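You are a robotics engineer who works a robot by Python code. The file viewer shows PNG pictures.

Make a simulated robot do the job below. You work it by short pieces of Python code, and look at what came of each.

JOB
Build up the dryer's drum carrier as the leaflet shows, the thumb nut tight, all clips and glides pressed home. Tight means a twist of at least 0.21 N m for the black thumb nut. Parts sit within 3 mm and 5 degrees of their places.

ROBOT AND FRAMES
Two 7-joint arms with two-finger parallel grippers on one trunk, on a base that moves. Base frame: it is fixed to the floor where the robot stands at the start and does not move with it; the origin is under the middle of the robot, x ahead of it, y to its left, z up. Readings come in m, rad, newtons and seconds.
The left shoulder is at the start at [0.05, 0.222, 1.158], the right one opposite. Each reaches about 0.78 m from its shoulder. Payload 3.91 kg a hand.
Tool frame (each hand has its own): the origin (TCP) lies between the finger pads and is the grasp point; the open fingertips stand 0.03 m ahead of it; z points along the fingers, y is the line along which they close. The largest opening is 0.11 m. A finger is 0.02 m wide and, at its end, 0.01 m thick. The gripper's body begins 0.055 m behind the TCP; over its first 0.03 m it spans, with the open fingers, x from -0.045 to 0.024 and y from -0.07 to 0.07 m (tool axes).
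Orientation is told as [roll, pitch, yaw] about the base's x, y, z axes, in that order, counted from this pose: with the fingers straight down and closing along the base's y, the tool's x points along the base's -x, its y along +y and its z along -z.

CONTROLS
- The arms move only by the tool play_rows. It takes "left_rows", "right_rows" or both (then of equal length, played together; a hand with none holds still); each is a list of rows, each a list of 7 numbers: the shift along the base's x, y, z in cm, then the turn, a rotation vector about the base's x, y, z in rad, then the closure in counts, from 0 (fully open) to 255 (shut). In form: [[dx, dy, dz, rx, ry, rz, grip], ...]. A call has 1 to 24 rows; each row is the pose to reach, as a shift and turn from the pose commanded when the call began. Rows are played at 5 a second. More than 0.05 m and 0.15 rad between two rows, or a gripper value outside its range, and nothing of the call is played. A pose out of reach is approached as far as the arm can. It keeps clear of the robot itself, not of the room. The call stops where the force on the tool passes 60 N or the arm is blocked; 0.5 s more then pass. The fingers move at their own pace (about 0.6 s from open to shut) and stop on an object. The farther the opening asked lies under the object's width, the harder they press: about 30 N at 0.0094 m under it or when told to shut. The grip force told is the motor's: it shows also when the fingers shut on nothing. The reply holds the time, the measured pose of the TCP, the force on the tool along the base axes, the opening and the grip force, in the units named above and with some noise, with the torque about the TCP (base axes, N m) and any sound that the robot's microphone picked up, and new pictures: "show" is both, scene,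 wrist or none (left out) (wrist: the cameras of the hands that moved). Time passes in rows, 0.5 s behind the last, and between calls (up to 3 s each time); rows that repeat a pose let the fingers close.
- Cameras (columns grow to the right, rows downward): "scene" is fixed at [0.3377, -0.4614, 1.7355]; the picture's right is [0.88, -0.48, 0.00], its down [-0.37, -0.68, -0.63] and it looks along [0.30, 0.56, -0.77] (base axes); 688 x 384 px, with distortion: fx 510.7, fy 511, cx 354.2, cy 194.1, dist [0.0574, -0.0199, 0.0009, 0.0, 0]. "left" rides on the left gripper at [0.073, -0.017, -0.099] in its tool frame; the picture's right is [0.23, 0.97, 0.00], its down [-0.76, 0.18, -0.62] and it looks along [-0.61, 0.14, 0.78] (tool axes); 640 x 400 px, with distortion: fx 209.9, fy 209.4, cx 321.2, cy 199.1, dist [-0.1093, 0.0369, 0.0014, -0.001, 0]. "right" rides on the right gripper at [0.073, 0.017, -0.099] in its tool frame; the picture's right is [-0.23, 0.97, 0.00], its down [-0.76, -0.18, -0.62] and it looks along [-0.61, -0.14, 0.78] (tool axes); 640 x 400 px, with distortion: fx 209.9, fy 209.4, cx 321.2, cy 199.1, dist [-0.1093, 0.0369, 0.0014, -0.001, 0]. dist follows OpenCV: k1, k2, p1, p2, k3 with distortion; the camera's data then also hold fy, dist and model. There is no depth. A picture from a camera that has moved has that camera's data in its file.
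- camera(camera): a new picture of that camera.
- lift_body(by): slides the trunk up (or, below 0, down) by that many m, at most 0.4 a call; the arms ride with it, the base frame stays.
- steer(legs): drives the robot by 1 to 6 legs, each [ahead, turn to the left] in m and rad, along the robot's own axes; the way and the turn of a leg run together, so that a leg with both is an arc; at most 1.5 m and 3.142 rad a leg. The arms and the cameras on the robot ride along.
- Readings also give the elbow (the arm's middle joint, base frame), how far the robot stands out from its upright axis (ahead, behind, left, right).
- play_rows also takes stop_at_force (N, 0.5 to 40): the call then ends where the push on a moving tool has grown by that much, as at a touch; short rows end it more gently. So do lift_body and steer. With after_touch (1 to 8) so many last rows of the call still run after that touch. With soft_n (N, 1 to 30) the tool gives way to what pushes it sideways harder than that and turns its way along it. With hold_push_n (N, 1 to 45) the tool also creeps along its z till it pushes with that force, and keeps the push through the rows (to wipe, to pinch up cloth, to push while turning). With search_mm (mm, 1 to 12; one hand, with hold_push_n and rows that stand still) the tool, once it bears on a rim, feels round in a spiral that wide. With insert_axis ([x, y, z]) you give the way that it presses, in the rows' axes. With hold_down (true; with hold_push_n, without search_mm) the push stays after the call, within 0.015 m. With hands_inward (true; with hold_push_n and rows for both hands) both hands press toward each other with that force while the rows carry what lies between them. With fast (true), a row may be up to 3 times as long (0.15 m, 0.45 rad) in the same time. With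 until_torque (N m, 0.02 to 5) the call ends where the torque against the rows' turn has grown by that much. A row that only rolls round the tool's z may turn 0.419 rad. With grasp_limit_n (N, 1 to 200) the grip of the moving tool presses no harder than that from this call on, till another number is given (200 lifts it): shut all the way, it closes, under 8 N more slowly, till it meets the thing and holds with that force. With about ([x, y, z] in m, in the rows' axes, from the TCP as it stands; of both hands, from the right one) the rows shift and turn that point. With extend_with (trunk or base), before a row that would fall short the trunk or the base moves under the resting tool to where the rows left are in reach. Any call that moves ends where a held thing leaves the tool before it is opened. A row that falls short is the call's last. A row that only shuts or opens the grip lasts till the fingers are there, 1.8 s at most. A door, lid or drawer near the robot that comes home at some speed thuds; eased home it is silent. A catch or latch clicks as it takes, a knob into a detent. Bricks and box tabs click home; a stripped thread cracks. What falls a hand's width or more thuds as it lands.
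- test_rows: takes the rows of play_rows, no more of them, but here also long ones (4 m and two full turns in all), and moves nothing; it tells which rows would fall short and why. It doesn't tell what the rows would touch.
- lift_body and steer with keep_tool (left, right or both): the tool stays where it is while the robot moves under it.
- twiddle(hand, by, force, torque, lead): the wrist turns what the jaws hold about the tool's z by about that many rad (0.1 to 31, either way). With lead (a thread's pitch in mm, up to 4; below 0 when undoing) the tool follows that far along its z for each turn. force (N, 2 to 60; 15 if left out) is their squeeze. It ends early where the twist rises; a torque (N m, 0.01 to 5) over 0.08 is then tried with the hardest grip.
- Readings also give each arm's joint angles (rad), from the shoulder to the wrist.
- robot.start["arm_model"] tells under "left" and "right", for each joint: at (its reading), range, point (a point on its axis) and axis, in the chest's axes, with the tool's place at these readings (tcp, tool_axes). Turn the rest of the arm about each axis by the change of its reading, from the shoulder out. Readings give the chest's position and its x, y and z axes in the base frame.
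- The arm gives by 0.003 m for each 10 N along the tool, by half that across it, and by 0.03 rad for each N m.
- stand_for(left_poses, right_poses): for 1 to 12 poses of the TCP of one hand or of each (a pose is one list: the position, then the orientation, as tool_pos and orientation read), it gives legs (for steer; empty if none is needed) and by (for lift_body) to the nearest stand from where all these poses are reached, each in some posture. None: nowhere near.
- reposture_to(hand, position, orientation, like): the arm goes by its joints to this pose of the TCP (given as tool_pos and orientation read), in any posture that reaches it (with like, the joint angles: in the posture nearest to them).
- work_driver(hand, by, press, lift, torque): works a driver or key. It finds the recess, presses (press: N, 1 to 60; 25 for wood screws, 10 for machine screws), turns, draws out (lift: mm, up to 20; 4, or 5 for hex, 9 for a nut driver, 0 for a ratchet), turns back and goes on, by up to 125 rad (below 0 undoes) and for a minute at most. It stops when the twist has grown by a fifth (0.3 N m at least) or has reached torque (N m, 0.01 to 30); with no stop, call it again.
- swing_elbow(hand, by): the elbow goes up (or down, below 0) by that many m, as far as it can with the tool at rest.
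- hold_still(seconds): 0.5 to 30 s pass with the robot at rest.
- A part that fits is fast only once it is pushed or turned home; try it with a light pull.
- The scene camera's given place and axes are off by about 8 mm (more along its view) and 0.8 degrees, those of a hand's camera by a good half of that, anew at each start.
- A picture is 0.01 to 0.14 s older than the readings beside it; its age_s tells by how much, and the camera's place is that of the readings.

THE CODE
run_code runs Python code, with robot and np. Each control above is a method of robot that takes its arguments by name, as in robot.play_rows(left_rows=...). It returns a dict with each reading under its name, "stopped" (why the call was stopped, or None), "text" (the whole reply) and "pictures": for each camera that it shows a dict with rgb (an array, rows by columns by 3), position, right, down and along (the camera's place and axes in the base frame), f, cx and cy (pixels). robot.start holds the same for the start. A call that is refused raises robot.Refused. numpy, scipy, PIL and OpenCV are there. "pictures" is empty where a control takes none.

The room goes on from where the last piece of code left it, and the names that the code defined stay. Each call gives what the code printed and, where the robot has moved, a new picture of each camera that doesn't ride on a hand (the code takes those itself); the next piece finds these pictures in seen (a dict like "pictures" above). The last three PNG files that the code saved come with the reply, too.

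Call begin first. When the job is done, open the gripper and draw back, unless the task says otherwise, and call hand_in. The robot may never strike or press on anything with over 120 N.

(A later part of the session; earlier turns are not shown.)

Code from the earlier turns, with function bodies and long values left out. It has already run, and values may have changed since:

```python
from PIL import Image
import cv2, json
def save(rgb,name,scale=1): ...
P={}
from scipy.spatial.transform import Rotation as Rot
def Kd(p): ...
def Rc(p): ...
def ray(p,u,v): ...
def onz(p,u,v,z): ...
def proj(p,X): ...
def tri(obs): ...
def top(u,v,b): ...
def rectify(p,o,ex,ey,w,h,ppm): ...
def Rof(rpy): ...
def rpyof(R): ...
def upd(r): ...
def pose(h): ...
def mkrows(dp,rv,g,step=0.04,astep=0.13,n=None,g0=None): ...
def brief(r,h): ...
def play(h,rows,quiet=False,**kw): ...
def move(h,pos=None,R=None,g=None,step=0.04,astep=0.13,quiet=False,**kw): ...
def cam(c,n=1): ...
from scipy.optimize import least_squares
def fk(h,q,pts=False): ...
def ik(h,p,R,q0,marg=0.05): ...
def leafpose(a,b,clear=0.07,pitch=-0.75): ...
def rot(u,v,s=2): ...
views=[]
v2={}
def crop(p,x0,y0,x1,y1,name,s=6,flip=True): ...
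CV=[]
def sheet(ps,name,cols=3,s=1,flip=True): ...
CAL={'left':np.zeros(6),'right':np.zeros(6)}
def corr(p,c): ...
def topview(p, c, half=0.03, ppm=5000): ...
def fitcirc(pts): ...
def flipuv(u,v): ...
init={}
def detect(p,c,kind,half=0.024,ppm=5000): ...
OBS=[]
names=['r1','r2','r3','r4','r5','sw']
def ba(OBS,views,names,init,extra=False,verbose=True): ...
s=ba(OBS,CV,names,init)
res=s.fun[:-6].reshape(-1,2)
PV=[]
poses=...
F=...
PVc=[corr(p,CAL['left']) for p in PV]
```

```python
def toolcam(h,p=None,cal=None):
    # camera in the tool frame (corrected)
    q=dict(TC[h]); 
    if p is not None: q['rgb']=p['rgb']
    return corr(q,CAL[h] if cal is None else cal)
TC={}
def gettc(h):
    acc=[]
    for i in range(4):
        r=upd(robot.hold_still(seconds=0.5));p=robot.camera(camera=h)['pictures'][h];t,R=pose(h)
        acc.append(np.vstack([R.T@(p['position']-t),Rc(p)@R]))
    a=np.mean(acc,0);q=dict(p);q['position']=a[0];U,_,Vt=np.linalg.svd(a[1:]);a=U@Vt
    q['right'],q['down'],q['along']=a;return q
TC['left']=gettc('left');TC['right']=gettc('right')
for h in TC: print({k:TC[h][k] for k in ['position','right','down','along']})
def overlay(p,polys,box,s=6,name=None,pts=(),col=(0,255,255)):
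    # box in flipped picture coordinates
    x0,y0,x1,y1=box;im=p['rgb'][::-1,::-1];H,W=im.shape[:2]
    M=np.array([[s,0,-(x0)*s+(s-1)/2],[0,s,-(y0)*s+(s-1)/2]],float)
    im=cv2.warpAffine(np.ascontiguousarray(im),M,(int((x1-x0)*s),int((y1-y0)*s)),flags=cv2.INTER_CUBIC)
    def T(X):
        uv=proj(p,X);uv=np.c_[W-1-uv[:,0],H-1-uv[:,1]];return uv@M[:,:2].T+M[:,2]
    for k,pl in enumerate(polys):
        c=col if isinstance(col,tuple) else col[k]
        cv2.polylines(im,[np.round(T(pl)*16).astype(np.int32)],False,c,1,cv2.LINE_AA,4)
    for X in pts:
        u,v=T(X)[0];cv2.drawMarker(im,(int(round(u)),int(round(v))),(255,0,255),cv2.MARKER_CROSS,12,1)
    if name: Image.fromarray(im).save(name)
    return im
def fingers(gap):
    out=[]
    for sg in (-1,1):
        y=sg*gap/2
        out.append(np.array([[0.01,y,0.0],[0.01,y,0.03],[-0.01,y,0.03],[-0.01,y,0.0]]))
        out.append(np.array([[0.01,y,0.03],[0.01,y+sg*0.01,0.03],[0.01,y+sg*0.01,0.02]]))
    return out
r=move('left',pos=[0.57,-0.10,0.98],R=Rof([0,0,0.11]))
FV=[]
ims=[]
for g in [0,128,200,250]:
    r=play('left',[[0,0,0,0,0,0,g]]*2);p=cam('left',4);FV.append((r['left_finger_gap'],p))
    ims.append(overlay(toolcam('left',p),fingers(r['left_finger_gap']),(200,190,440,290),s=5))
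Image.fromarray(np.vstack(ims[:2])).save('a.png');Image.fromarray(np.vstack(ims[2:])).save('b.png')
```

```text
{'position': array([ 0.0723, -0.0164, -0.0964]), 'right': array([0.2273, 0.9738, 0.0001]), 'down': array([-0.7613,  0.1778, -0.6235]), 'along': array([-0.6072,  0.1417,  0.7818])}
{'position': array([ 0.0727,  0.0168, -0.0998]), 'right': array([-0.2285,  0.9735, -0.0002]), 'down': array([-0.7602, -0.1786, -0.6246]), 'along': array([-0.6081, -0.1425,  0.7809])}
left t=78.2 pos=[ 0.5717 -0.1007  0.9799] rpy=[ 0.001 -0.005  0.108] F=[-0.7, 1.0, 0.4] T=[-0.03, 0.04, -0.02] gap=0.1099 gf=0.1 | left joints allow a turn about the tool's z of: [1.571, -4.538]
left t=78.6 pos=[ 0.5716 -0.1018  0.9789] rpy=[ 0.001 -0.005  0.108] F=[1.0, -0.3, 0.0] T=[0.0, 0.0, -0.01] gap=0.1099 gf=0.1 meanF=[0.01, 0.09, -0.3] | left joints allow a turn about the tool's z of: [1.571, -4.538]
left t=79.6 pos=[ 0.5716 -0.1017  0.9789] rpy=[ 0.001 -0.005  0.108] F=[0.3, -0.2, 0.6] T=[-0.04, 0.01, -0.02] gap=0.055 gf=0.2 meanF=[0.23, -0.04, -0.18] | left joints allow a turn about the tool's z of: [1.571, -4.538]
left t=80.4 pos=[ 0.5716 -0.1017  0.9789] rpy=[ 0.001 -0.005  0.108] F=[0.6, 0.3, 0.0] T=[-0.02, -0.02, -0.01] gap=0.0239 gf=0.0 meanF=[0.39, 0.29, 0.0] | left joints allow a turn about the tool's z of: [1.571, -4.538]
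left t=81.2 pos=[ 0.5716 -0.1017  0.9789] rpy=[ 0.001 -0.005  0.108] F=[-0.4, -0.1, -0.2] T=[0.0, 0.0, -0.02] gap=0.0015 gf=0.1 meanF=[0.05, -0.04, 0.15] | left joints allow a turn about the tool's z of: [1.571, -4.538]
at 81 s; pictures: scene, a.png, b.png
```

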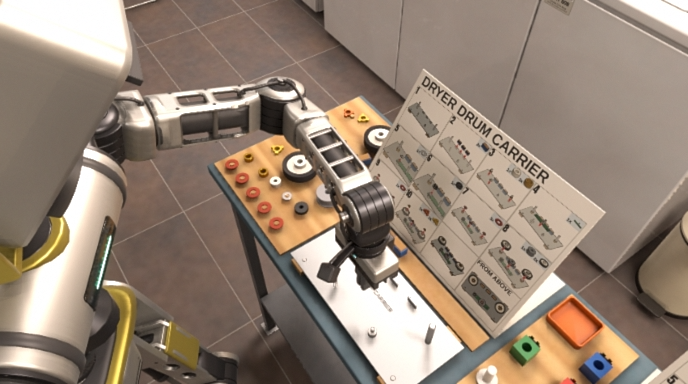

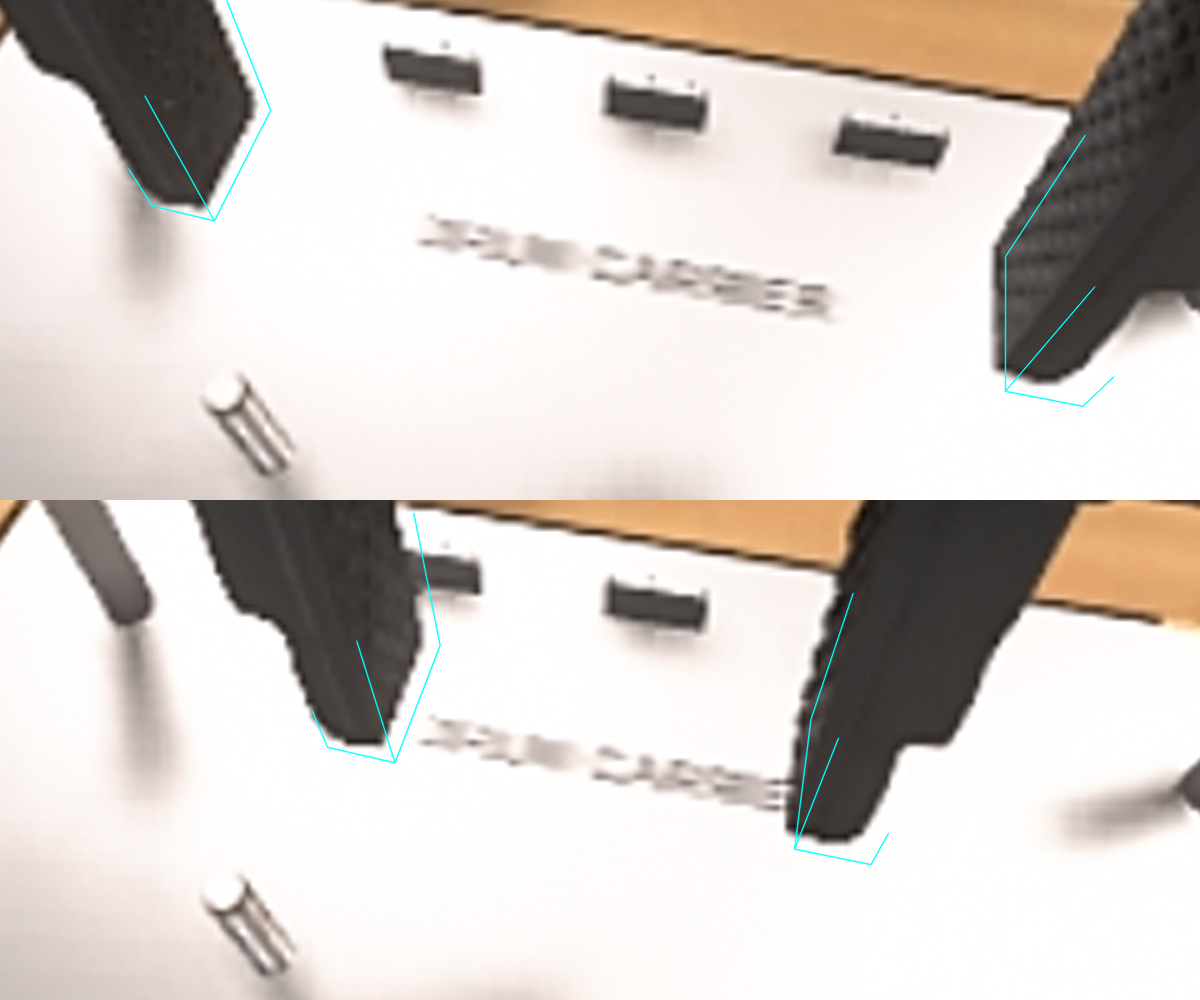

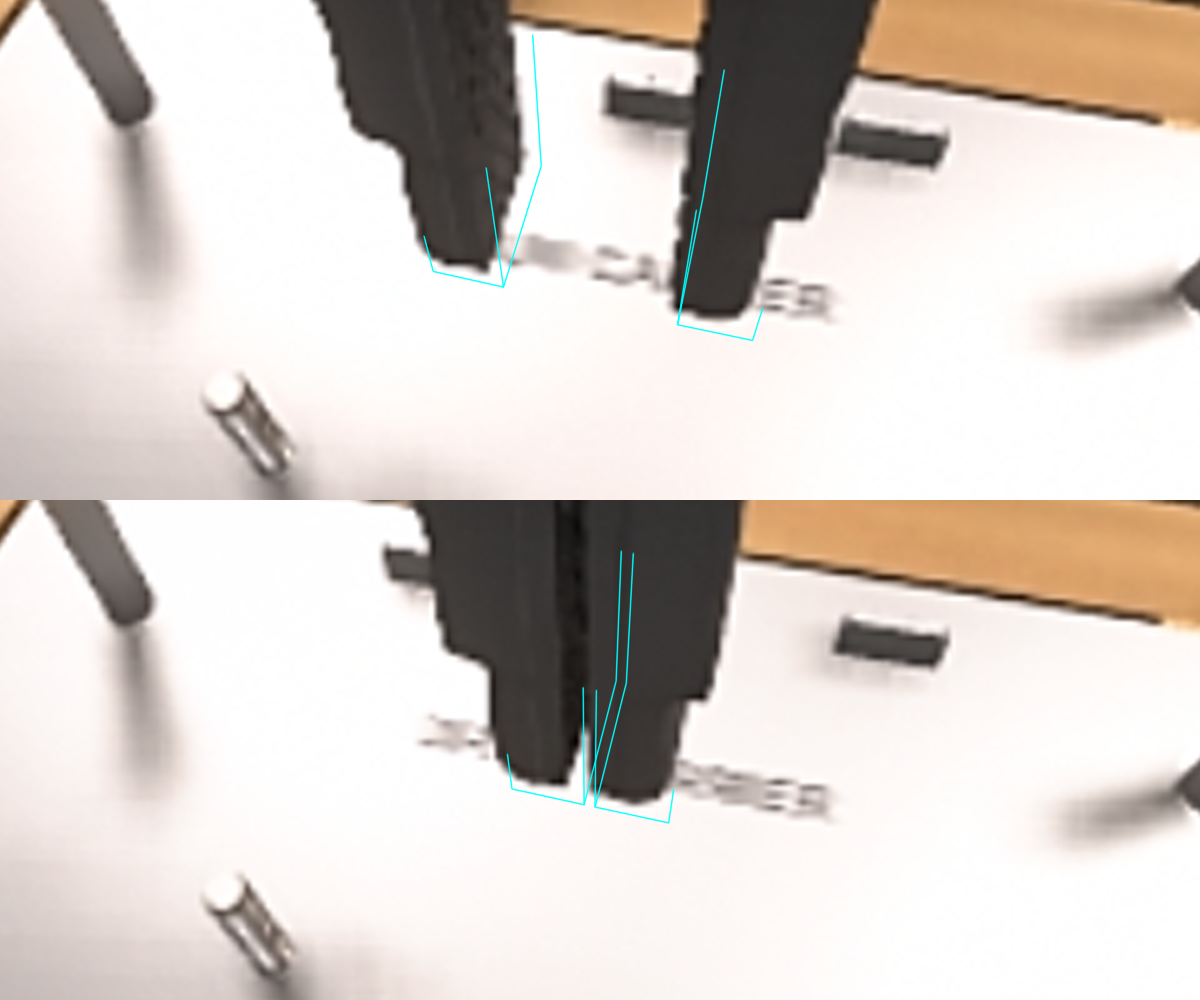

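```python
def snap(h,n=4,wait=0.5):
    r=upd(robot.hold_still(seconds=wait));p=cam(h,n);t,R=pose(h)
    p['t']=t;p['R']=R;p['q']=np.array(r[h+'_joint angles']);p['gap']=r[h+'_finger_gap'];p['h']=h
    p['chest']=np.array(r['chest position']);p['cax']=np.array(r['chest axes']);p['F']=np.array(r[h+'_mean force'])
    return p
def info(p):
    t,R=p['t'],p['R'];pf,Rf=fk(p['h'],p['q']);pf=p['chest']+p['cax']@pf if False else p['chest']+p['cax'].T@pf
    return t,R.T@(p['position']-t),Rot.from_matrix((Rc(p)@R)@Rc(TC[p['h']]).T).as_rotvec(),pf-t,p['chest']
play('left',[[0,0,0,0,0,0,0]]*2,quiet=True)
TV=[]
for d in [(0,0,0),(0,0,0),(1,0,0),(-1,0,0),(0,1,0),(0,-1,0),(0,0,1),(0,0,-1),(0,0,0.2),(0,0,-0.2),(0.1,0,0),(0.1,0,0),(0.1,0,0),(-0.1,0,0),(-0.1,0,0),(-0.1,0,0)]:
    r=play('left',[list(d)+[0,0,0,0]],quiet=True);t0=pose('left')[0];p=snap('left');TV.append(p);print(d,t0,*info(p))
```

```text
(0, 0, 0) [ 0.5716 -0.1017  0.9789] [ 0.5716 -0.1017  0.9789] [ 0.0728 -0.0172 -0.0975] [-0.0011  0.      0.0005] [-0.0003  0.0015 -0.0002] [0.131  0.0001 1.1992]
(0, 0, 0) [ 0.5716 -0.1017  0.9789] [ 0.5716 -0.1017  0.9789] [ 0.0728 -0.0172 -0.0975] [-0.0011  0.      0.0005] [-0.0003  0.0015 -0.0002] [0.131  0.0001 1.1992]
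(1, 0, 0) [ 0.5812 -0.1001  0.9789] [ 0.5811 -0.1     0.9791] [ 0.0722 -0.0183 -0.0972] [-0.0019 -0.0013  0.0003] [-0.0008  0.0003 -0.0009] [0.131  0.0001 1.1992]
(-1, 0, 0) [ 0.5729 -0.1     0.979 ] [ 0.5731 -0.0998  0.9792] [ 0.0745 -0.0186 -0.0977] [-0.0019 -0.0018  0.0009] [-0.0025 -0.0005  0.0004] [0.131  0.0001 1.1992]
(0, 1, 0) [ 0.5717 -0.0913  0.9784] [ 0.5719 -0.0911  0.9786] [ 0.0741 -0.0169 -0.099 ] [-0.0015 -0.0003  0.0018] [-0.0006  0.0007  0.0003] [0.131  0.0001 1.1992]
(0, -1, 0) [ 0.5719 -0.1005  0.978 ] [ 0.572  -0.1001  0.9782] [ 0.0733 -0.0184 -0.0986] [-0.0021  0.0004  0.0015] [-0.0019 -0.0009  0.0006] [0.131  0.0001 1.1992]
(0, 0, 1) [ 0.5714 -0.1     0.988 ] [ 0.5715 -0.1001  0.9879] [ 0.0726 -0.0182 -0.0988] [-0.0007 -0.0005  0.0025] [-0.0011 -0.0007 -0.0002] [0.131  0.0001 1.1992]
(0, 0, -1) [ 0.5721 -0.1015  0.9784] [ 0.5719 -0.1016  0.9788] [ 0.0723 -0.0172 -0.0988] [-0.0021 -0.0009  0.0014] [-0.0006  0.0003 -0.0001] [0.131  0.0001 1.1992]
(0, 0, 0.2) [ 0.5731 -0.1017  0.9805] [ 0.5731 -0.1017  0.9806] [ 0.0736 -0.0181 -0.0979] [-0.0028  0.0014  0.002 ] [-0.0021  0.0005 -0.0008] [0.131  0.0001 1.1992]
(0, 0, -0.2) [ 0.5726 -0.1016  0.9796] [ 0.5726 -0.1016  0.9795] [ 0.0725 -0.0171 -0.0981] [-0.0031  0.001   0.0008] [-0.0014  0.0002  0.0003] [0.131  0.0001 1.1992]
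(0.1, 0, 0) [ 0.5725 -0.1016  0.9795] [ 0.5725 -0.1016  0.9795] [ 0.0724 -0.0171 -0.0982] [-0.0032  0.0011  0.0008] [-0.0013  0.0002  0.0003] [0.131  0.0001 1.1992]
(0.1, 0, 0) [ 0.5734 -0.1006  0.9807] [ 0.5735 -0.1006  0.9808] [ 0.0726 -0.0168 -0.0967] [-0.0046 -0.0005  0.0015] [-0.0013 -0.0003 -0.0012] [0.131  0.0001 1.1992]
(0.1, 0, 0) [ 0.576  -0.1016  0.9788] [ 0.5758 -0.1017  0.9787] [ 0.0747 -0.017  -0.0983] [-0.0011  0.0014  0.0005] [-0.0023  0.0007 -0.0004] [0.131  0.0001 1.1992]
(-0.1, 0, 0) [ 0.5747 -0.1011  0.9789] [ 0.5747 -0.101   0.9788] [ 0.0749 -0.0178 -0.0972] [-0.0028  0.0001  0.0009] [-0.0019  0.0002 -0.0003] [0.131  0.0001 1.1992]
(-0.1, 0, 0) [ 0.5727 -0.1001  0.9788] [ 0.5727 -0.1     0.9786] [ 0.0733 -0.0177 -0.0972] [-0.0019  0.0007  0.0006] [-0.001  -0.0004  0.0001] [0.131  0.0001 1.1992]
(-0.1, 0, 0) [ 0.571  -0.1007  0.9789] [ 0.5709 -0.1007  0.9788] [ 0.072  -0.0175 -0.0974] [-0.0014  0.      0.0031] [-0.0006 -0.0003 -0.0006] [0.131  0.0001 1.1992]
at 98 s; pictures: scene
```

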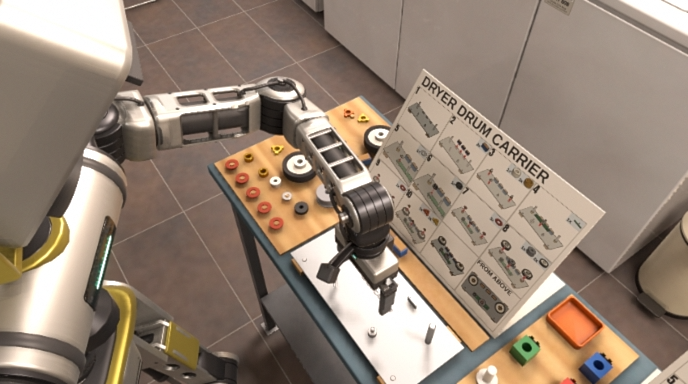

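```python
ds=np.cumsum([(0,0,0),(0,0,0),(1,0,0),(-1,0,0),(0,1,0),(0,-1,0),(0,0,1),(0,0,-1),(0,0,0.2),(0,0,-0.2),(0.1,0,0),(0.1,0,0),(0.1,0,0),(-0.1,0,0),(-0.1,0,0),(-0.1,0,0)],0)/100
ref=None
for d,p in zip(ds,TV):
    q=dict(TV[0]);q['position']=TV[0]['position']+d;q['rgb']=p['rgb'];q=corr(q,CAL['left'])
    im,f=topview(q,[0.61,-0.095,0.876],0.035,5000);g=cv2.cvtColor(im,cv2.COLOR_RGB2GRAY).astype(np.float32)[40:260,60:290]
    if ref is None: ref=g
    wm=np.eye(2,3,dtype=np.float32);_,wm=cv2.findTransformECC(ref,g,wm,cv2.MOTION_TRANSLATION,(3,100,1e-6),None,5)
    print(d*1000,'tcp',((p['t']-d-TV[0]['t'])*1000).round(1),'cam',((p['position']-d-TV[0]['position'])*1000).round(1),'rot',(Rot.from_matrix(Rc(p).T@Rc(TV[0])).as_rotvec()*1000).round(1),'img mm',(wm[::-1,2]/5).round(2),p['q'])
```

```text
[0. 0. 0.] tcp [0. 0. 0.] cam [0. 0. 0.] rot [-0.  0. -0.] img mm [-0.  0.] [ 1.33   0.459 -1.361  1.681 -1.78   1.695 -1.447]
[0. 0. 0.] tcp [0. 0. 0.] cam [0. 0. 0.] rot [-0. -0.  0.] img mm [ 0.02 -0.02] [ 1.33   0.459 -1.361  1.681 -1.78   1.695 -1.447]
[10.  0.  0.] tcp [-0.5  1.7  0.2] cam [ 0.1  0.5 -0.2] rot [ 2.9  0.3 -0.3] img mm [-0.99  0.86] [ 1.333  0.459 -1.36   1.649 -1.78   1.691 -1.478]
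[0. 0. 0.] tcp [1.5 1.9 0.3] cam [-0.1  0.2  0.4] rot [2.9 0.3 0.5] img mm [0.08 0.27] [ 1.332  0.459 -1.361  1.684 -1.778  1.696 -1.447]
[ 0. 10.  0.] tcp [ 0.3  0.6 -0.3] cam [-1.1  0.6  1.1] rot [ 1.4 -0.7  0.2] img mm [ 0.01 -0.19] [ 1.326  0.492 -1.358  1.714 -1.777  1.695 -1.449]
[0. 0. 0.] tcp [ 0.4  1.6 -0.7] cam [-0.1  0.2  0.3] rot [ 0.9 -0.2 -0.4] img mm [-0.4   0.16] [ 1.33   0.457 -1.361  1.682 -1.778  1.695 -1.445]
[ 0.  0. 10.] tcp [-0.1  1.6 -1. ] cam [0.1 0.5 0.2] rot [ 1.4 -1.5  0.9] img mm [-0.82  0.33] [ 1.346  0.457 -1.353  1.686 -1.765  1.71  -1.442]
[0. 0. 0.] tcp [ 0.3  0.1 -0.1] cam [0.7 0.  1.1] rot [1.9 0.2 0.3] img mm [ 0.24 -0.76] [ 1.332  0.456 -1.363  1.677 -1.778  1.693 -1.447]
[0. 0. 2.] tcp [ 1.5  0.  -0.3] cam [ 0.7 -1.1  0. ] rot [-0.3  0.1 -0.7] img mm [-0.08 -0.48] [ 1.333  0.456 -1.361  1.679 -1.777  1.696 -1.447]
[0. 0. 0.] tcp [1.  0.1 0.6] cam [1.2 0.1 1.1] rot [ 0.5  0.8 -1.4] img mm [ 0.42 -0.85] [ 1.333  0.456 -1.361  1.679 -1.778  1.695 -1.447]
[1. 0. 0.] tcp [-0.1  0.1  0.6] cam [0.2 0.1 1.2] rot [ 0.4  0.8 -1.4] img mm [-0.6  -0.85] [ 1.333  0.456 -1.361  1.679 -1.778  1.695 -1.447]
[2. 0. 0.] tcp [-0.1  1.1  1.9] cam [0.  1.4 1. ] rot [0.7 2.4 0.1] img mm [-0.16 -0.44] [ 1.333  0.457 -1.361  1.676 -1.778  1.695 -1.452]
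[3. 0. 0.] tcp [ 1.2  0.  -0.2] cam [-0.8 -0.1  0.5] rot [ 1.  -1.2 -1.8] img mm [-0.8  -1.16] [ 1.332  0.456 -1.363  1.67  -1.78   1.693 -1.456]
[2. 0. 0.] tcp [ 1.1  0.7 -0.1] cam [-1.  -0.2 -0.5] rot [ 1.3  0.7 -0.7] img mm [-0.77  0.02] [ 1.332  0.457 -1.363  1.674 -1.78   1.693 -1.452]
[1. 0. 0.] tcp [ 0.1  1.7 -0.3] cam [-0.4  1.  -0.7] rot [ 1.3 -0.3 -1.3] img mm [-0.67 -0.18] [ 1.332  0.459 -1.363  1.679 -1.778  1.693 -1.449]
[0. 0. 0.] tcp [-0.7  1.  -0.1] cam [ 0.   0.7 -0.3] rot [ 0.5 -1.1  1.1] img mm [-1.08 -0.59] [ 1.33   0.457 -1.363  1.682 -1.78   1.693 -1.445]
at 98 s; pictures: none, as the robot has not moved
```

```python
a=np.mean([np.vstack([p['R'].T@(p['position']-p['t']),Rc(p)@p['R']]) for p in TV[1:]],0);print(a)
TC['left']['position']=np.array([0.073,-0.0173,-0.0986])
U,_,Vt=np.linalg.svd(a[1:]);TC['left']['right'],TC['left']['down'],TC['left']['along']=U@Vt
ims=[overlay(toolcam('left',p),fingers(g),(200,190,440,290),s=6) for g,p in FV]
Image.fromarray(np.vstack(ims[:2])).save('a.png');Image.fromarray(np.vstack(ims[2:])).save('b.png')
```

```text
[[ 0.0732 -0.0176 -0.0979]
 [ 0.2282  0.9736  0.0009]
 [-0.7623  0.1793 -0.6218]
 [-0.6056  0.1412  0.7831]]
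at 98 s; pictures: a.png, b.png
```

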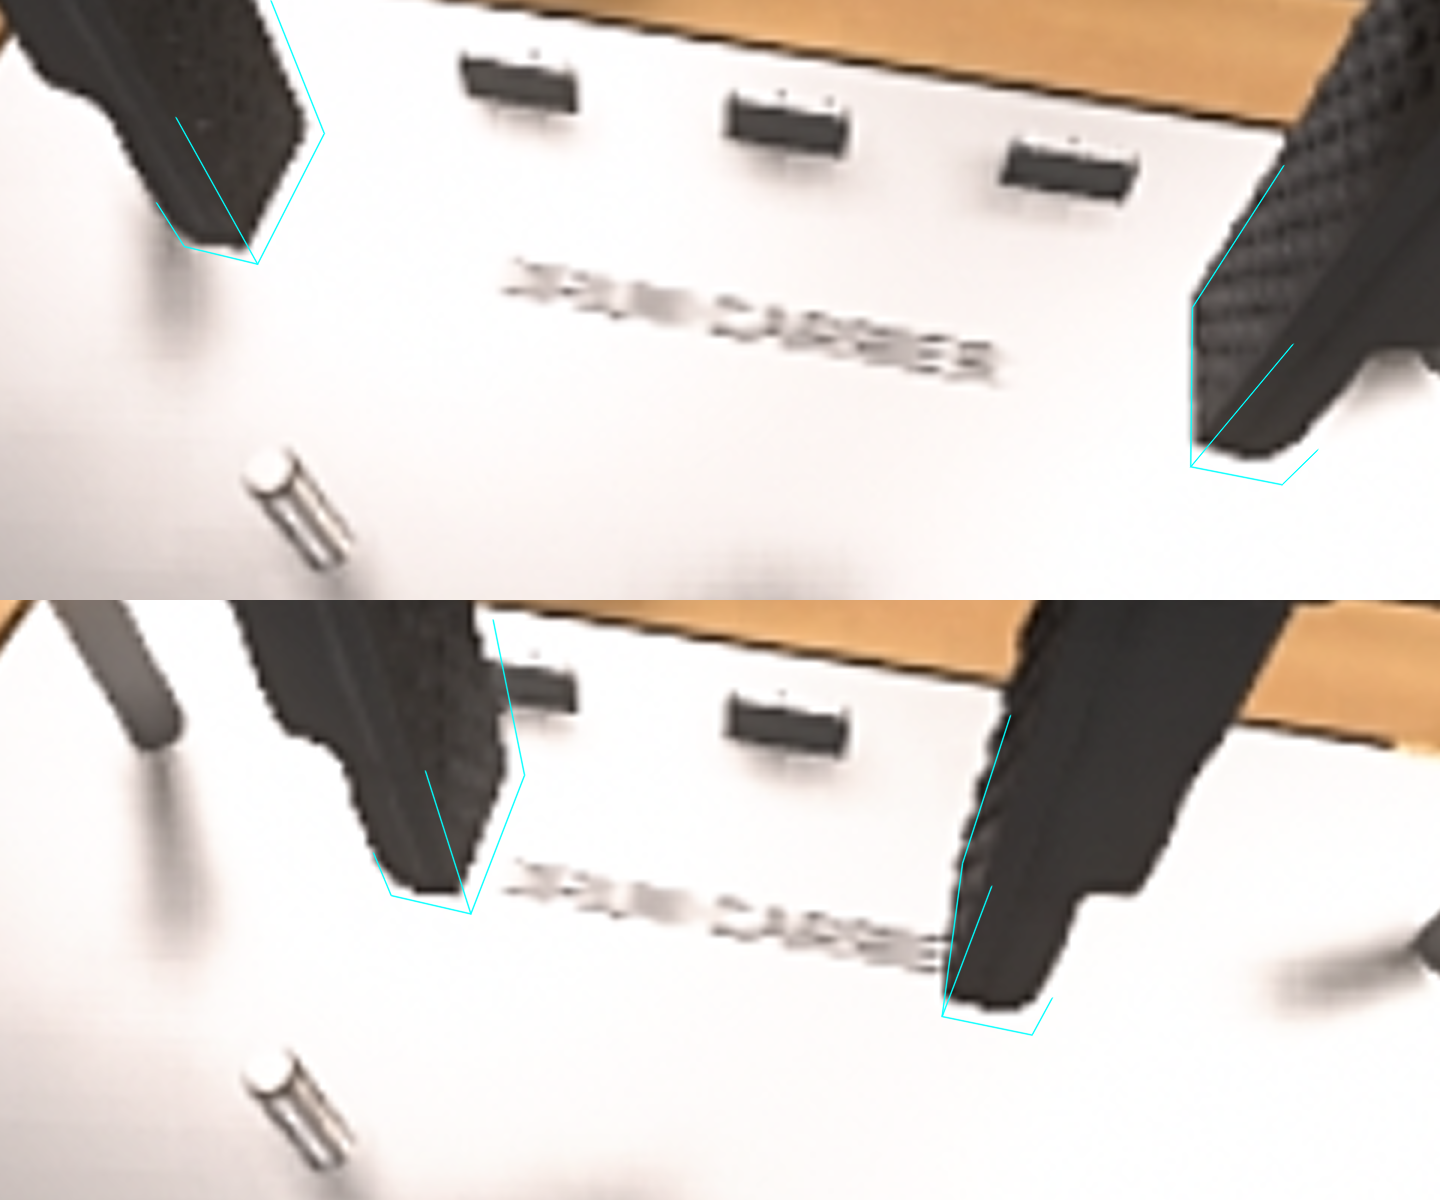

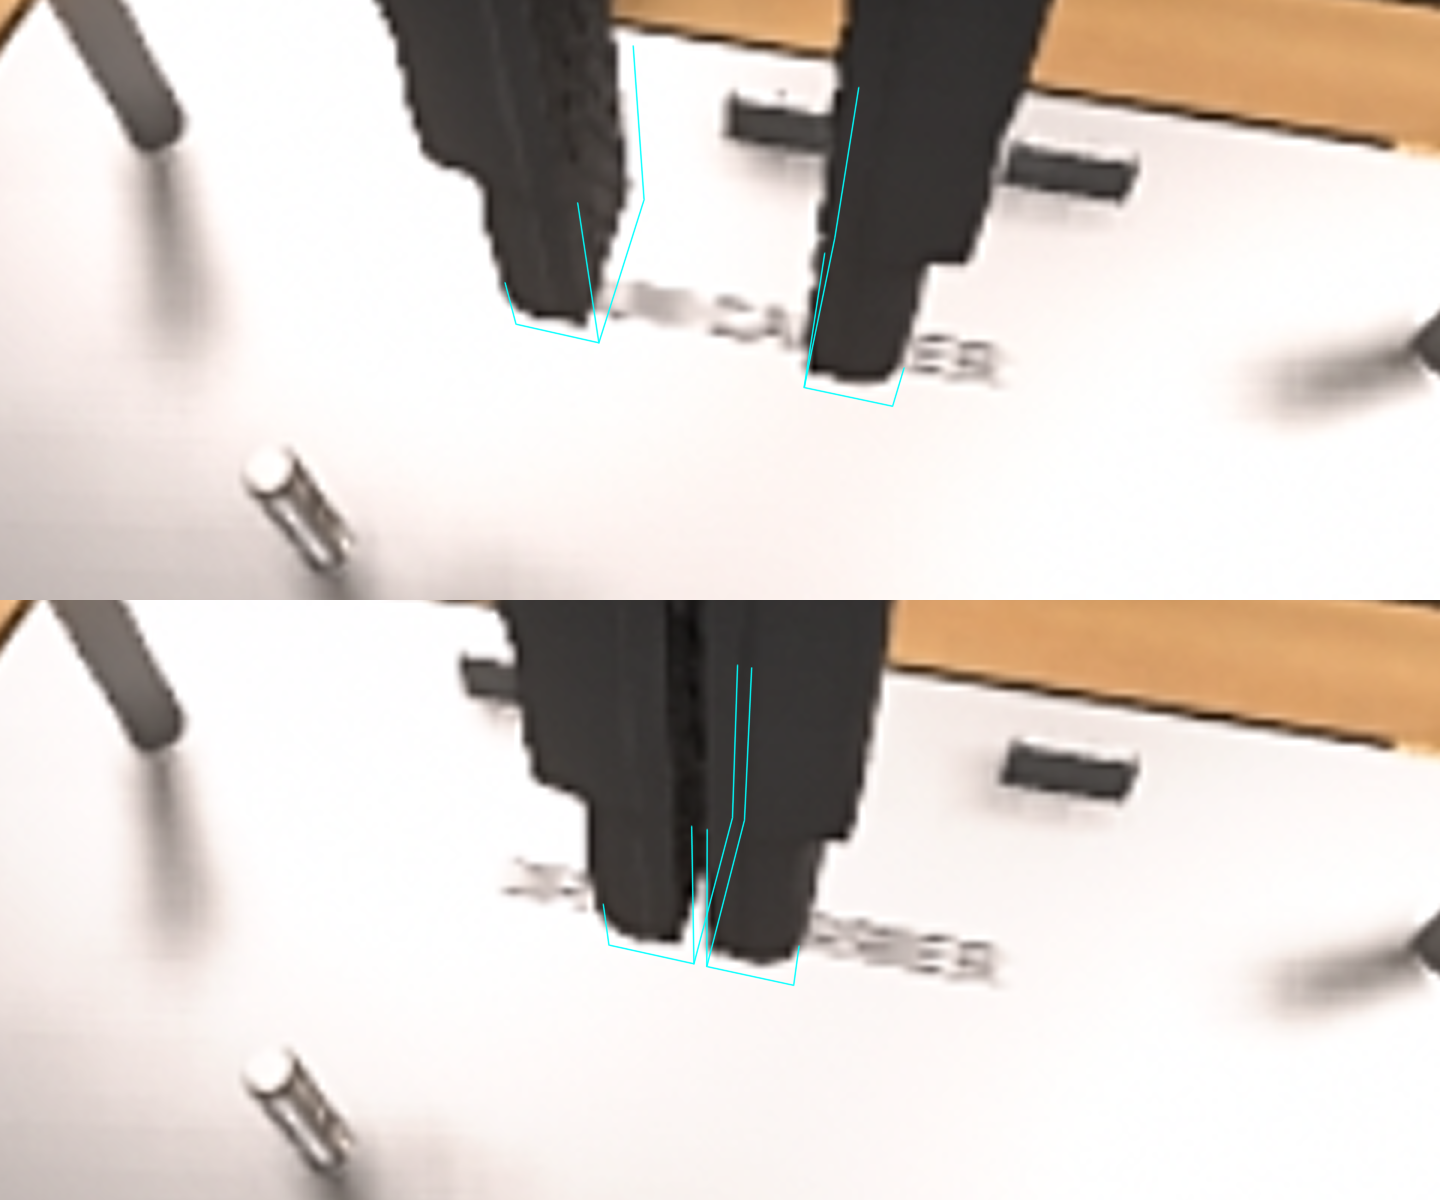

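```python
r=move('left',pos=[0.57,-0.05,1.03],R=Rof([0,0,0.11]),quiet=True)
r=move('left',pos=[0.58,0.27,1.03],R=Rof([0,0,0.11]),quiet=True)
QV=[]
poses=[([0.69,0.29,1.0],[0,0,0.11]),([0.79,0.31,0.98],[0,-0.3,0.2]),([0.76,0.36,0.98],[0,-0.2,0.9]),([0.70,0.34,0.99],[0,0,1.68]),([0.66,0.33,0.99],[0,0,2.9]),([0.60,0.30,1.0],[0,0,3.6])]
for pos,rpy in poses:
    r=move('left',pos=pos,R=Rof(rpy)); QV.append(snap('left'))
r=move('left',pos=[0.6,0.3,1.02],R=Rof([0,0,1.68]),quiet=True)
sheet(QV,'a.png')
crop(QV[0],120,170,520,400,'b.png',3.5)
crop(QV[1],120,170,520,400,'c.png',3.5)
```

```text
left t=102.0 pos=[0.69   0.2923 0.9998] rpy=[0.004 0.007 0.108] F=[0.7, -0.6, -0.1] T=[0.01, 0.01, 0.02] gap=0.11 gf=0.0 | left joints allow a turn about the tool's z of: [0.524, -5.411]
left t=103.5 pos=[0.7895 0.3072 0.9795] rpy=[-0.001 -0.294  0.203] F=[-0.5, 0.4, -0.1] T=[0.02, 0.0, 0.0] gap=0.11 gf=0.1 | left joints allow a turn about the tool's z of: [0.524, -5.411]
left t=105.6 pos=[0.7592 0.3626 0.9796] rpy=[-0.003 -0.194  0.9  ] F=[0.3, -0.2, 1.1] T=[-0.01, -0.01, 0.02] gap=0.11 gf=0.0 | left joints allow a turn about the tool's z of: [1.047, -4.887]
left t=107.9 pos=[0.6996 0.3404 0.9894] rpy=[-0.003 -0.001  1.685] F=[-0.5, 0.2, 0.3] T=[0.04, -0.03, 0.0] gap=0.11 gf=0.1 | left joints allow a turn about the tool's z of: [1.92, -4.014]
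left t=110.7 pos=[0.6612 0.3295 0.9904] rpy=[0.004 0.001 2.902] F=[0.8, 0.6, -0.7] T=[0.01, 0.02, 0.02] gap=0.11 gf=0.1 | left joints allow a turn about the tool's z of: [3.142, -2.618]
left t=112.9 pos=[0.5988 0.2994 1.0002] rpy=[-0.004 -0.002 -2.681] F=[0.1, -0.9, -0.1] T=[0.0, 0.03, -0.03] gap=0.11 gf=0.0 | left joints allow a turn about the tool's z of: [4.014, -1.745]
at 117 s; pictures: scene, a.png, b.png, c.png
```

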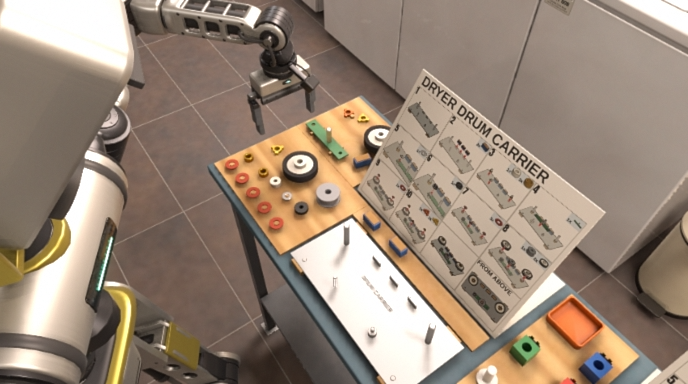

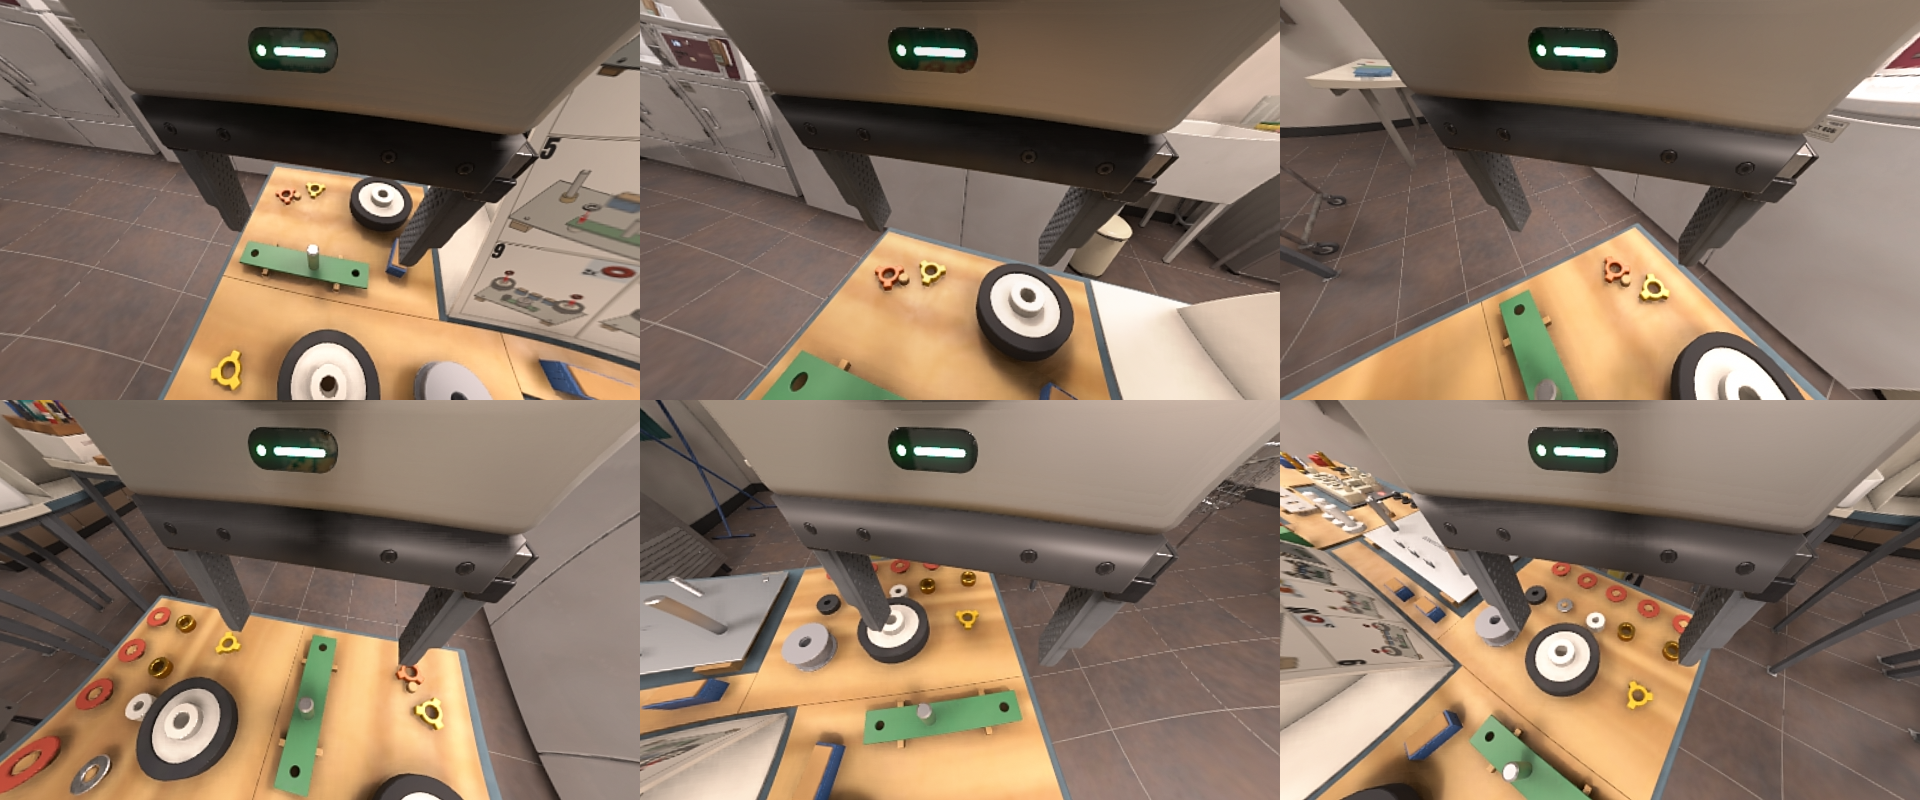

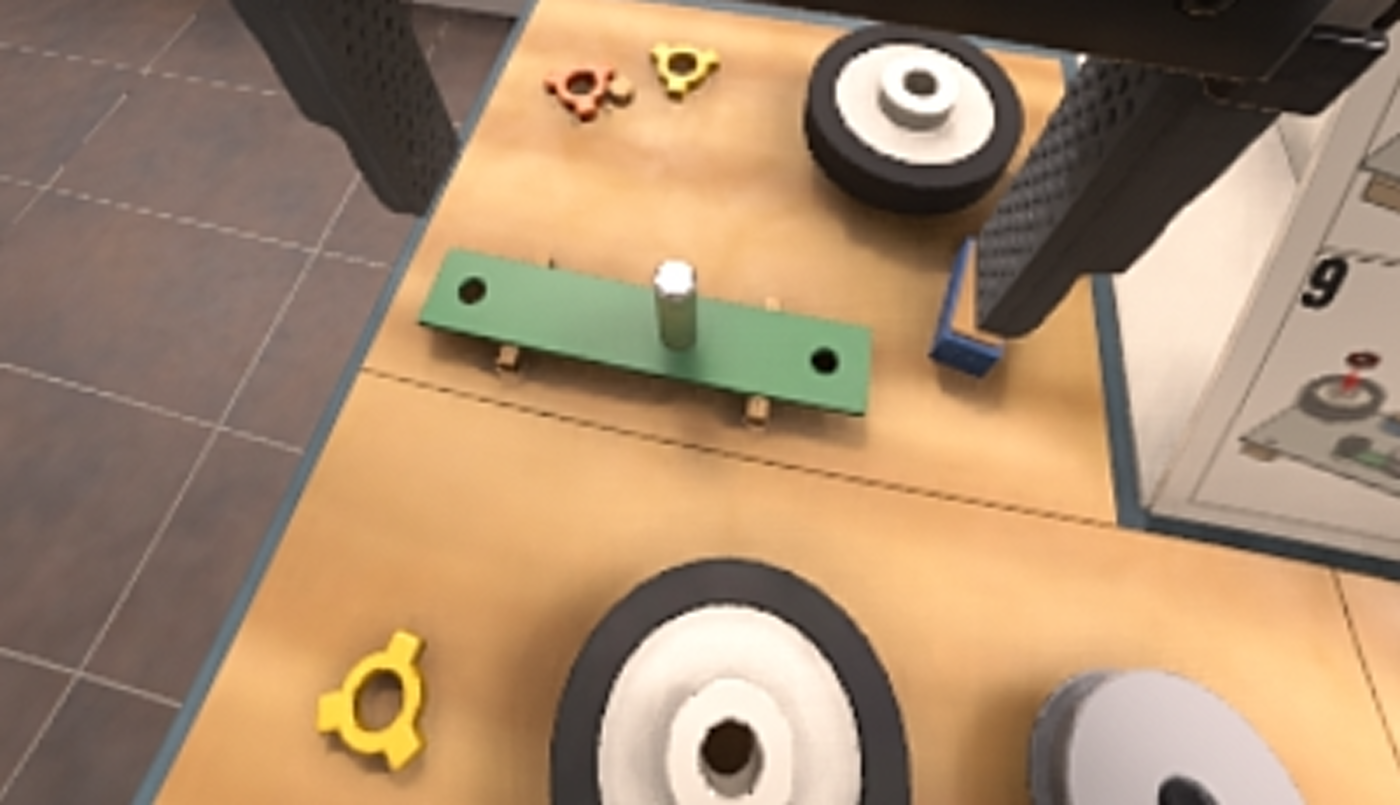

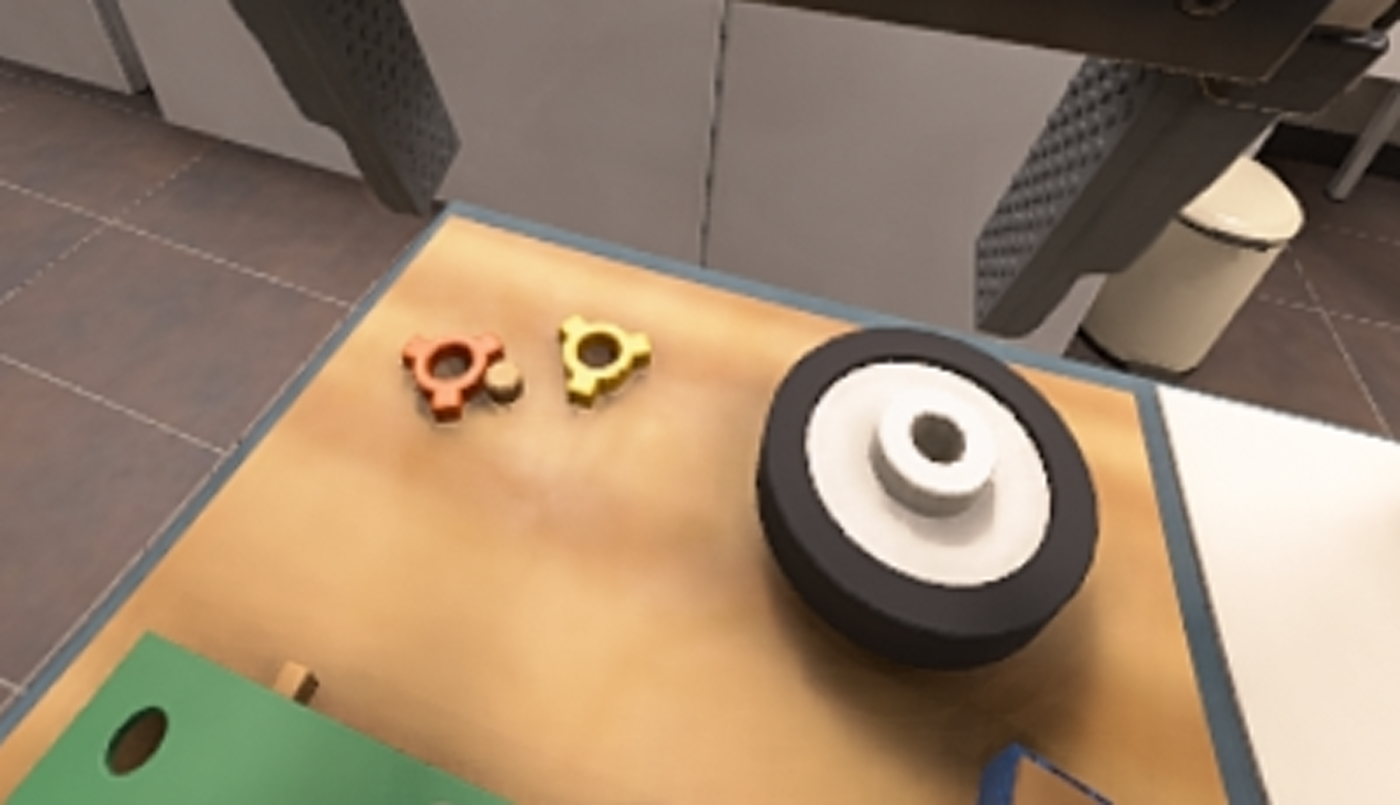

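```python
import time
t0=time.time()
ALL=CV+PV+QV+views+list(v2.values())+[P['l2']]
# gripper mask from variance over views (flipped coordinates polygon)
mask=np.full((400,640),255,np.uint8)
poly=np.array([[45,0],[640,0],[640,40],[540,135],[545,165],[520,190],[505,208],[470,215],[450,255],[420,272],[392,272],[392,230],[425,185],[235,158],[258,215],[245,240],[222,235],[200,208],[165,150],[125,98]])
cv2.fillPoly(mask,[poly],0);mask=cv2.erode(mask,np.ones((7,7),np.uint8))
GM=mask[::-1,::-1].copy()
def tohomo(p): return p
# plane-based patch matching: table board (z~0.872) and leaflet plane are both handled by local affine patches
sift=cv2.SIFT_create(nfeatures=1500,contrastThreshold=0.02,enable_precise_upscale=True)
FE=[]
for p in ALL:
    g=cv2.cvtColor(p['rgb'],cv2.COLOR_RGB2GRAY);k,d=sift.detectAndCompute(g,GM)
    uv=np.array([x.pt for x in k]);q=corr(p,CAL['left']);K,dd=Kd(q)
    xy=cv2.undistortPointsIter(uv[:,None,:],K,dd,None,None,(3,50,1e-9))[:,0]
    w=np.c_[xy,np.ones(len(xy))]@Rc(q);w/=np.linalg.norm(w,axis=1)[:,None]
    FE.append((uv,d,w,q['position'],np.array([x.size for x in k])))
par={}
def find(a):
    while par.setdefault(a,a)!=a: a=par[a]
    return a
bf=cv2.BFMatcher();nm=0
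for i in range(len(ALL)):
    for j in range(i+1,len(ALL)):
        b=FE[j][3]-FE[i][3]
        if np.linalg.norm(b)<0.02: continue
        for m,m2 in bf.knnMatch(FE[i][1],FE[j][1],k=2):
            if m.distance>0.75*m2.distance: continue
            if FE[i][4][m.queryIdx]>9 or FE[j][4][m.trainIdx]>9: continue
            w1,w2=FE[i][2][m.queryIdx],FE[j][2][m.trainIdx]
            n=np.cross(w1,w2);sn=np.linalg.norm(n)
            if sn<0.03: continue
            s1=np.cross(b,w2)@n/sn**2;s2=np.cross(b,w1)@n/sn**2
            if s1<0.08 or s2<0.08 or abs(b@n)/sn>0.002+0.006*s1: continue
            par[find((i,m.queryIdx))]=find((j,m.trainIdx));nm+=1
tr={}
for a in list(par): tr.setdefault(find(a),[]).append(a)
TR=[t for t in tr.values() if len(set(i for i,_ in t))==len(t) and len(t)>=2]
print(nm,len(TR),np.bincount([len(t) for t in TR]),np.bincount([i for t in TR for i,_ in t]),time.time()-t0)
```

```text
3746 1631 [   0    0 1120  305  126   48   23    4    2    3] [123  44 112  68  43  27  53 133 184  98 115  87  77 114 155 118  78  90 143  38  31  51  25  40 144 252 173 309 253 285 289 356] 22.71547842025757
at 117 s; pictures: none, as the robot has not moved
```

```python
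def und(p,uv):
    K,dd=Kd(p);return cv2.undistortPointsIter(np.array(uv,float).reshape(-1,1,2),K,dd,None,None,(3,50,1e-9))[:,0]
vi=[];ti=[];xy=[];wt=[];X0=[]
for t in TR:
    X,err=tri([(corr(ALL[i],CAL['left']),*FE[i][0][k]) for i,k in t])
    for i,k in t: vi.append(i);ti.append(len(X0));xy.append(und(ALL[i],FE[i][0][k])[0]);wt.append(1/0.3)
    X0.append(X)
nS=len(X0)
# washer centres in all table views
WP={n:s.x[6+3*j:9+3*j] for j,n in enumerate(names)}
for n in names:
    cnt=0
    for i,p in enumerate(ALL[:24]):
        q=corr(p,CAL['left']);uv=proj(q,WP[n])[0]
        if (WP[n]-q['position'])@q['along']<0.05 or not(20<uv[0]<620 and 20<uv[1]<380) or GM[int(uv[1]),int(uv[0])]==0: continue
        d=detect(q,WP[n],'red' if n[0]=='r' else 'white')
        if d is None or d[2]>0.00025: continue
        vi.append(i);ti.append(len(X0));xy.append(und(p,proj(q,d[0]))[0]);wt.append(1/0.12);cnt+=1
    X0.append(WP[n]);print(n,cnt)
vi=np.array(vi);ti=np.array(ti);xy=np.array(xy);wt=np.array(wt);X0=np.array(X0)
C0=np.array([p['position'] for p in ALL]);RW=np.array([Rot.from_matrix(Rc(p).T).as_matrix() for p in ALL]);NV=len(ALL)
import scipy.sparse as sp
from scipy.sparse.linalg import spsolve
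def resid(x):
    c=x[:6];dv=x[6:6+6*NV].reshape(NV,6);X=x[6+6*NV:].reshape(-1,3)
    Rv=Rot.from_rotvec(dv[:,3:]).as_matrix()@RW;Cv=C0+dv[:,:3]+Rv@c[:3];Rv=Rv@Rot.from_rotvec(c[3:]).as_matrix()
    Xc=np.einsum('nji,nj->ni',Rv[vi],X[ti]-Cv[vi]);return (Xc[:,:2]/Xc[:,2:]-xy)*209.7*wt[:,None]
x=np.r_[CAL['left'],np.zeros(6*NV),X0.ravel()];N=len(vi);nX=len(X0)
pri=np.r_[[1/0.005]*3,[1/0.008]*3,np.tile([1/0.0006]*3+[1/0.0012]*3,NV),np.zeros(3*nX)]
for it in range(15):
    r0=resid(x);e2=(r0**2).sum(1);w=np.sqrt(1/(1+e2/4))
    rows=[];cols=[];vals=[]
    def add(idx,colidx):
        xx=x.copy();xx[idx]+=1e-6;d=(resid(xx)-r0)/1e-6*w[:,None]
        for a in range(2): rows.append(2*np.arange(N)+a);cols.append(colidx);vals.append(d[:,a])
    for k in range(6): add([k],np.full(N,k));add(6+6*np.arange(NV)+k,6+6*vi+k)
    for k in range(3): add(6+6*NV+3*np.arange(nX)+k,6+6*NV+3*ti+k)
    J=sp.csr_matrix((np.concatenate(vals),(np.concatenate(rows),np.concatenate(cols))),shape=(2*N,len(x)))
    H=J.T@J+sp.diags(pri**2+100);g=J.T@(r0*w[:,None]).ravel()+pri**2*x
    dx=spsolve(H.tocsc(),-g);x=x+dx
print(x[:6],np.median(np.sqrt(e2)),np.abs(dx[:6]).max())
E=np.zeros((len(x),6));E[:6]=np.eye(6);Cc=spsolve(H.tocsc(),E)[:6];print('sd',np.sqrt(np.diag(Cc)))
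dv=x[6:6+6*NV].reshape(NV,6);print(dv.std(0),dv.mean(0))
XW=x[6+6*NV:].reshape(-1,3)[nS:];print(XW)
BAx=x.copy()
```

```text
r1 6
r2 10
r3 8
r4 9
r5 7
sw 10
[ 0.001   0.0036 -0.0011 -0.0079 -0.0024  0.0054] 0.5656365839815101 2.8628678175688218e-06
sd [0.0002 0.0003 0.0002 0.0004 0.0004 0.0004]
[0.0007 0.0007 0.0005 0.0011 0.0011 0.001 ] [-0.      0.      0.      0.0001 -0.      0.    ]
[[0.4752 0.3404 0.8743]
 [0.4815 0.2908 0.8745]
 [0.4878 0.2412 0.8746]
 [0.4942 0.1917 0.875 ]
 [0.5005 0.1422 0.875 ]
 [0.5489 0.1985 0.8752]]
at 117 s; pictures: none, as the robot has not moved
```

```python
CAL['left']=BAx[:6].copy()
def refined(i):
    p=dict(ALL[i]);R=Rot.from_rotvec(dv[i,3:]).as_matrix()@RW[i];p['position']=C0[i]+dv[i,:3];p['right'],p['down'],p['along']=R.T
    return corr(p,CAL['left'])
AR=[refined(i) for i in range(NV)]
ims=[overlay(toolcam('left',p),fingers(g),(200,190,440,290),s=5) for g,p in FV]
Image.fromarray(np.vstack([ims[0],ims[2],ims[3]])).save('a.png')
for n,o in F.items():
    X,err=tri([(AR[9+i],*flipuv(u,v)) for i,u,v in o]);init[n]=X;print(n,X,err)
def patches(X,idx,half=14,s=8,polys=(),cols=6,name='b.png',src=None):
    ims=[]
    for i in idx:
        p=AR[i] if isinstance(i,int) else i
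        uv=proj(p,X)[0];u,v=flipuv(*uv)
        im=overlay(p,polys,(round(u)-half,round(v)-half,round(u)+half,round(v)+half),s=s,pts=[X]).copy()
        if isinstance(i,int): cv2.putText(im,str(i),(3,14),0,0.5,(255,255,0),1)
        ims.append(im)
    if name: sheet(ims,name,cols=min(cols,len(ims)))
    return ims
def circ(c,r,n=48): a=np.linspace(0,2*np.pi,n+1);return np.array(c)+r*np.c_[np.cos(a),np.sin(a),0*a]
A=patches(init['pinLt'],[9,10,11,14,15,16],polys=[circ(init['pinLt'],0.005)],name=None)
B=patches(init['pinRt'],[10,11,17,12,13,9],polys=[circ(init['pinRt'],0.005)],name=None)
C=patches(init['studt'],[10,11,12,13,14,16],polys=[circ(init['studt'],0.004)],name=None)
D=patches(init['pin2t'],[10,11,12,13,16,17],polys=[circ(init['pin2t'],0.004)],name=None)
sheet(A+B+C+D,'b.png',cols=6)
```

```text
pinLt [0.6056 0.0296 0.9387] [0.0005, 0.0003, 0.0001, 0.0006, 0.0009, 0.0003]
pinLb [0.6056 0.0302 0.8768] [0.0016, 0.0018, 0.0024, 0.0026]
pinRt [ 0.6363 -0.2171  0.9415] [0.0002, 0.0, 0.0002]
pinRb [ 0.6375 -0.2194  0.8761] [0.0004, 0.0006, 0.0008]
studt [ 0.5411 -0.0423  0.9021] [0.0016, 0.0038, 0.0006, 0.0025, 0.0042]
studb [ 0.5445 -0.0502  0.8845] [0.0011, 0.002, 0.0003, 0.0019, 0.0018]
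pin2t [ 0.557  -0.1618  0.8895] [0.0011, 0.0029, 0.0007, 0.0026, 0.0009]
cFL [0.6455 0.0826 0.8737] [0.0027, 0.0058, 0.0031, 0.002, 0.002, 0.0022]
cNL [0.497  0.0596 0.8741] [0.0012, 0.0025, 0.0009, 0.0017, 0.002, 0.0019]
cFR [ 0.6992 -0.2601  0.8609] [0.002, 0.002]
tab1 [ 0.6379 -0.0378  0.8839] [0.0007, 0.0013, 0.0009, 0.0005, 0.0003, 0.002]
tab2 [ 0.6443 -0.0915  0.885 ] [0.0003, 0.001, 0.0002, 0.0006, 0.001, 0.0022]
tab3 [ 0.6506 -0.145   0.8859] [0.0005, 0.0003, 0.0003, 0.0008, 0.0011]
at 117 s; pictures: a.png, b.png
```

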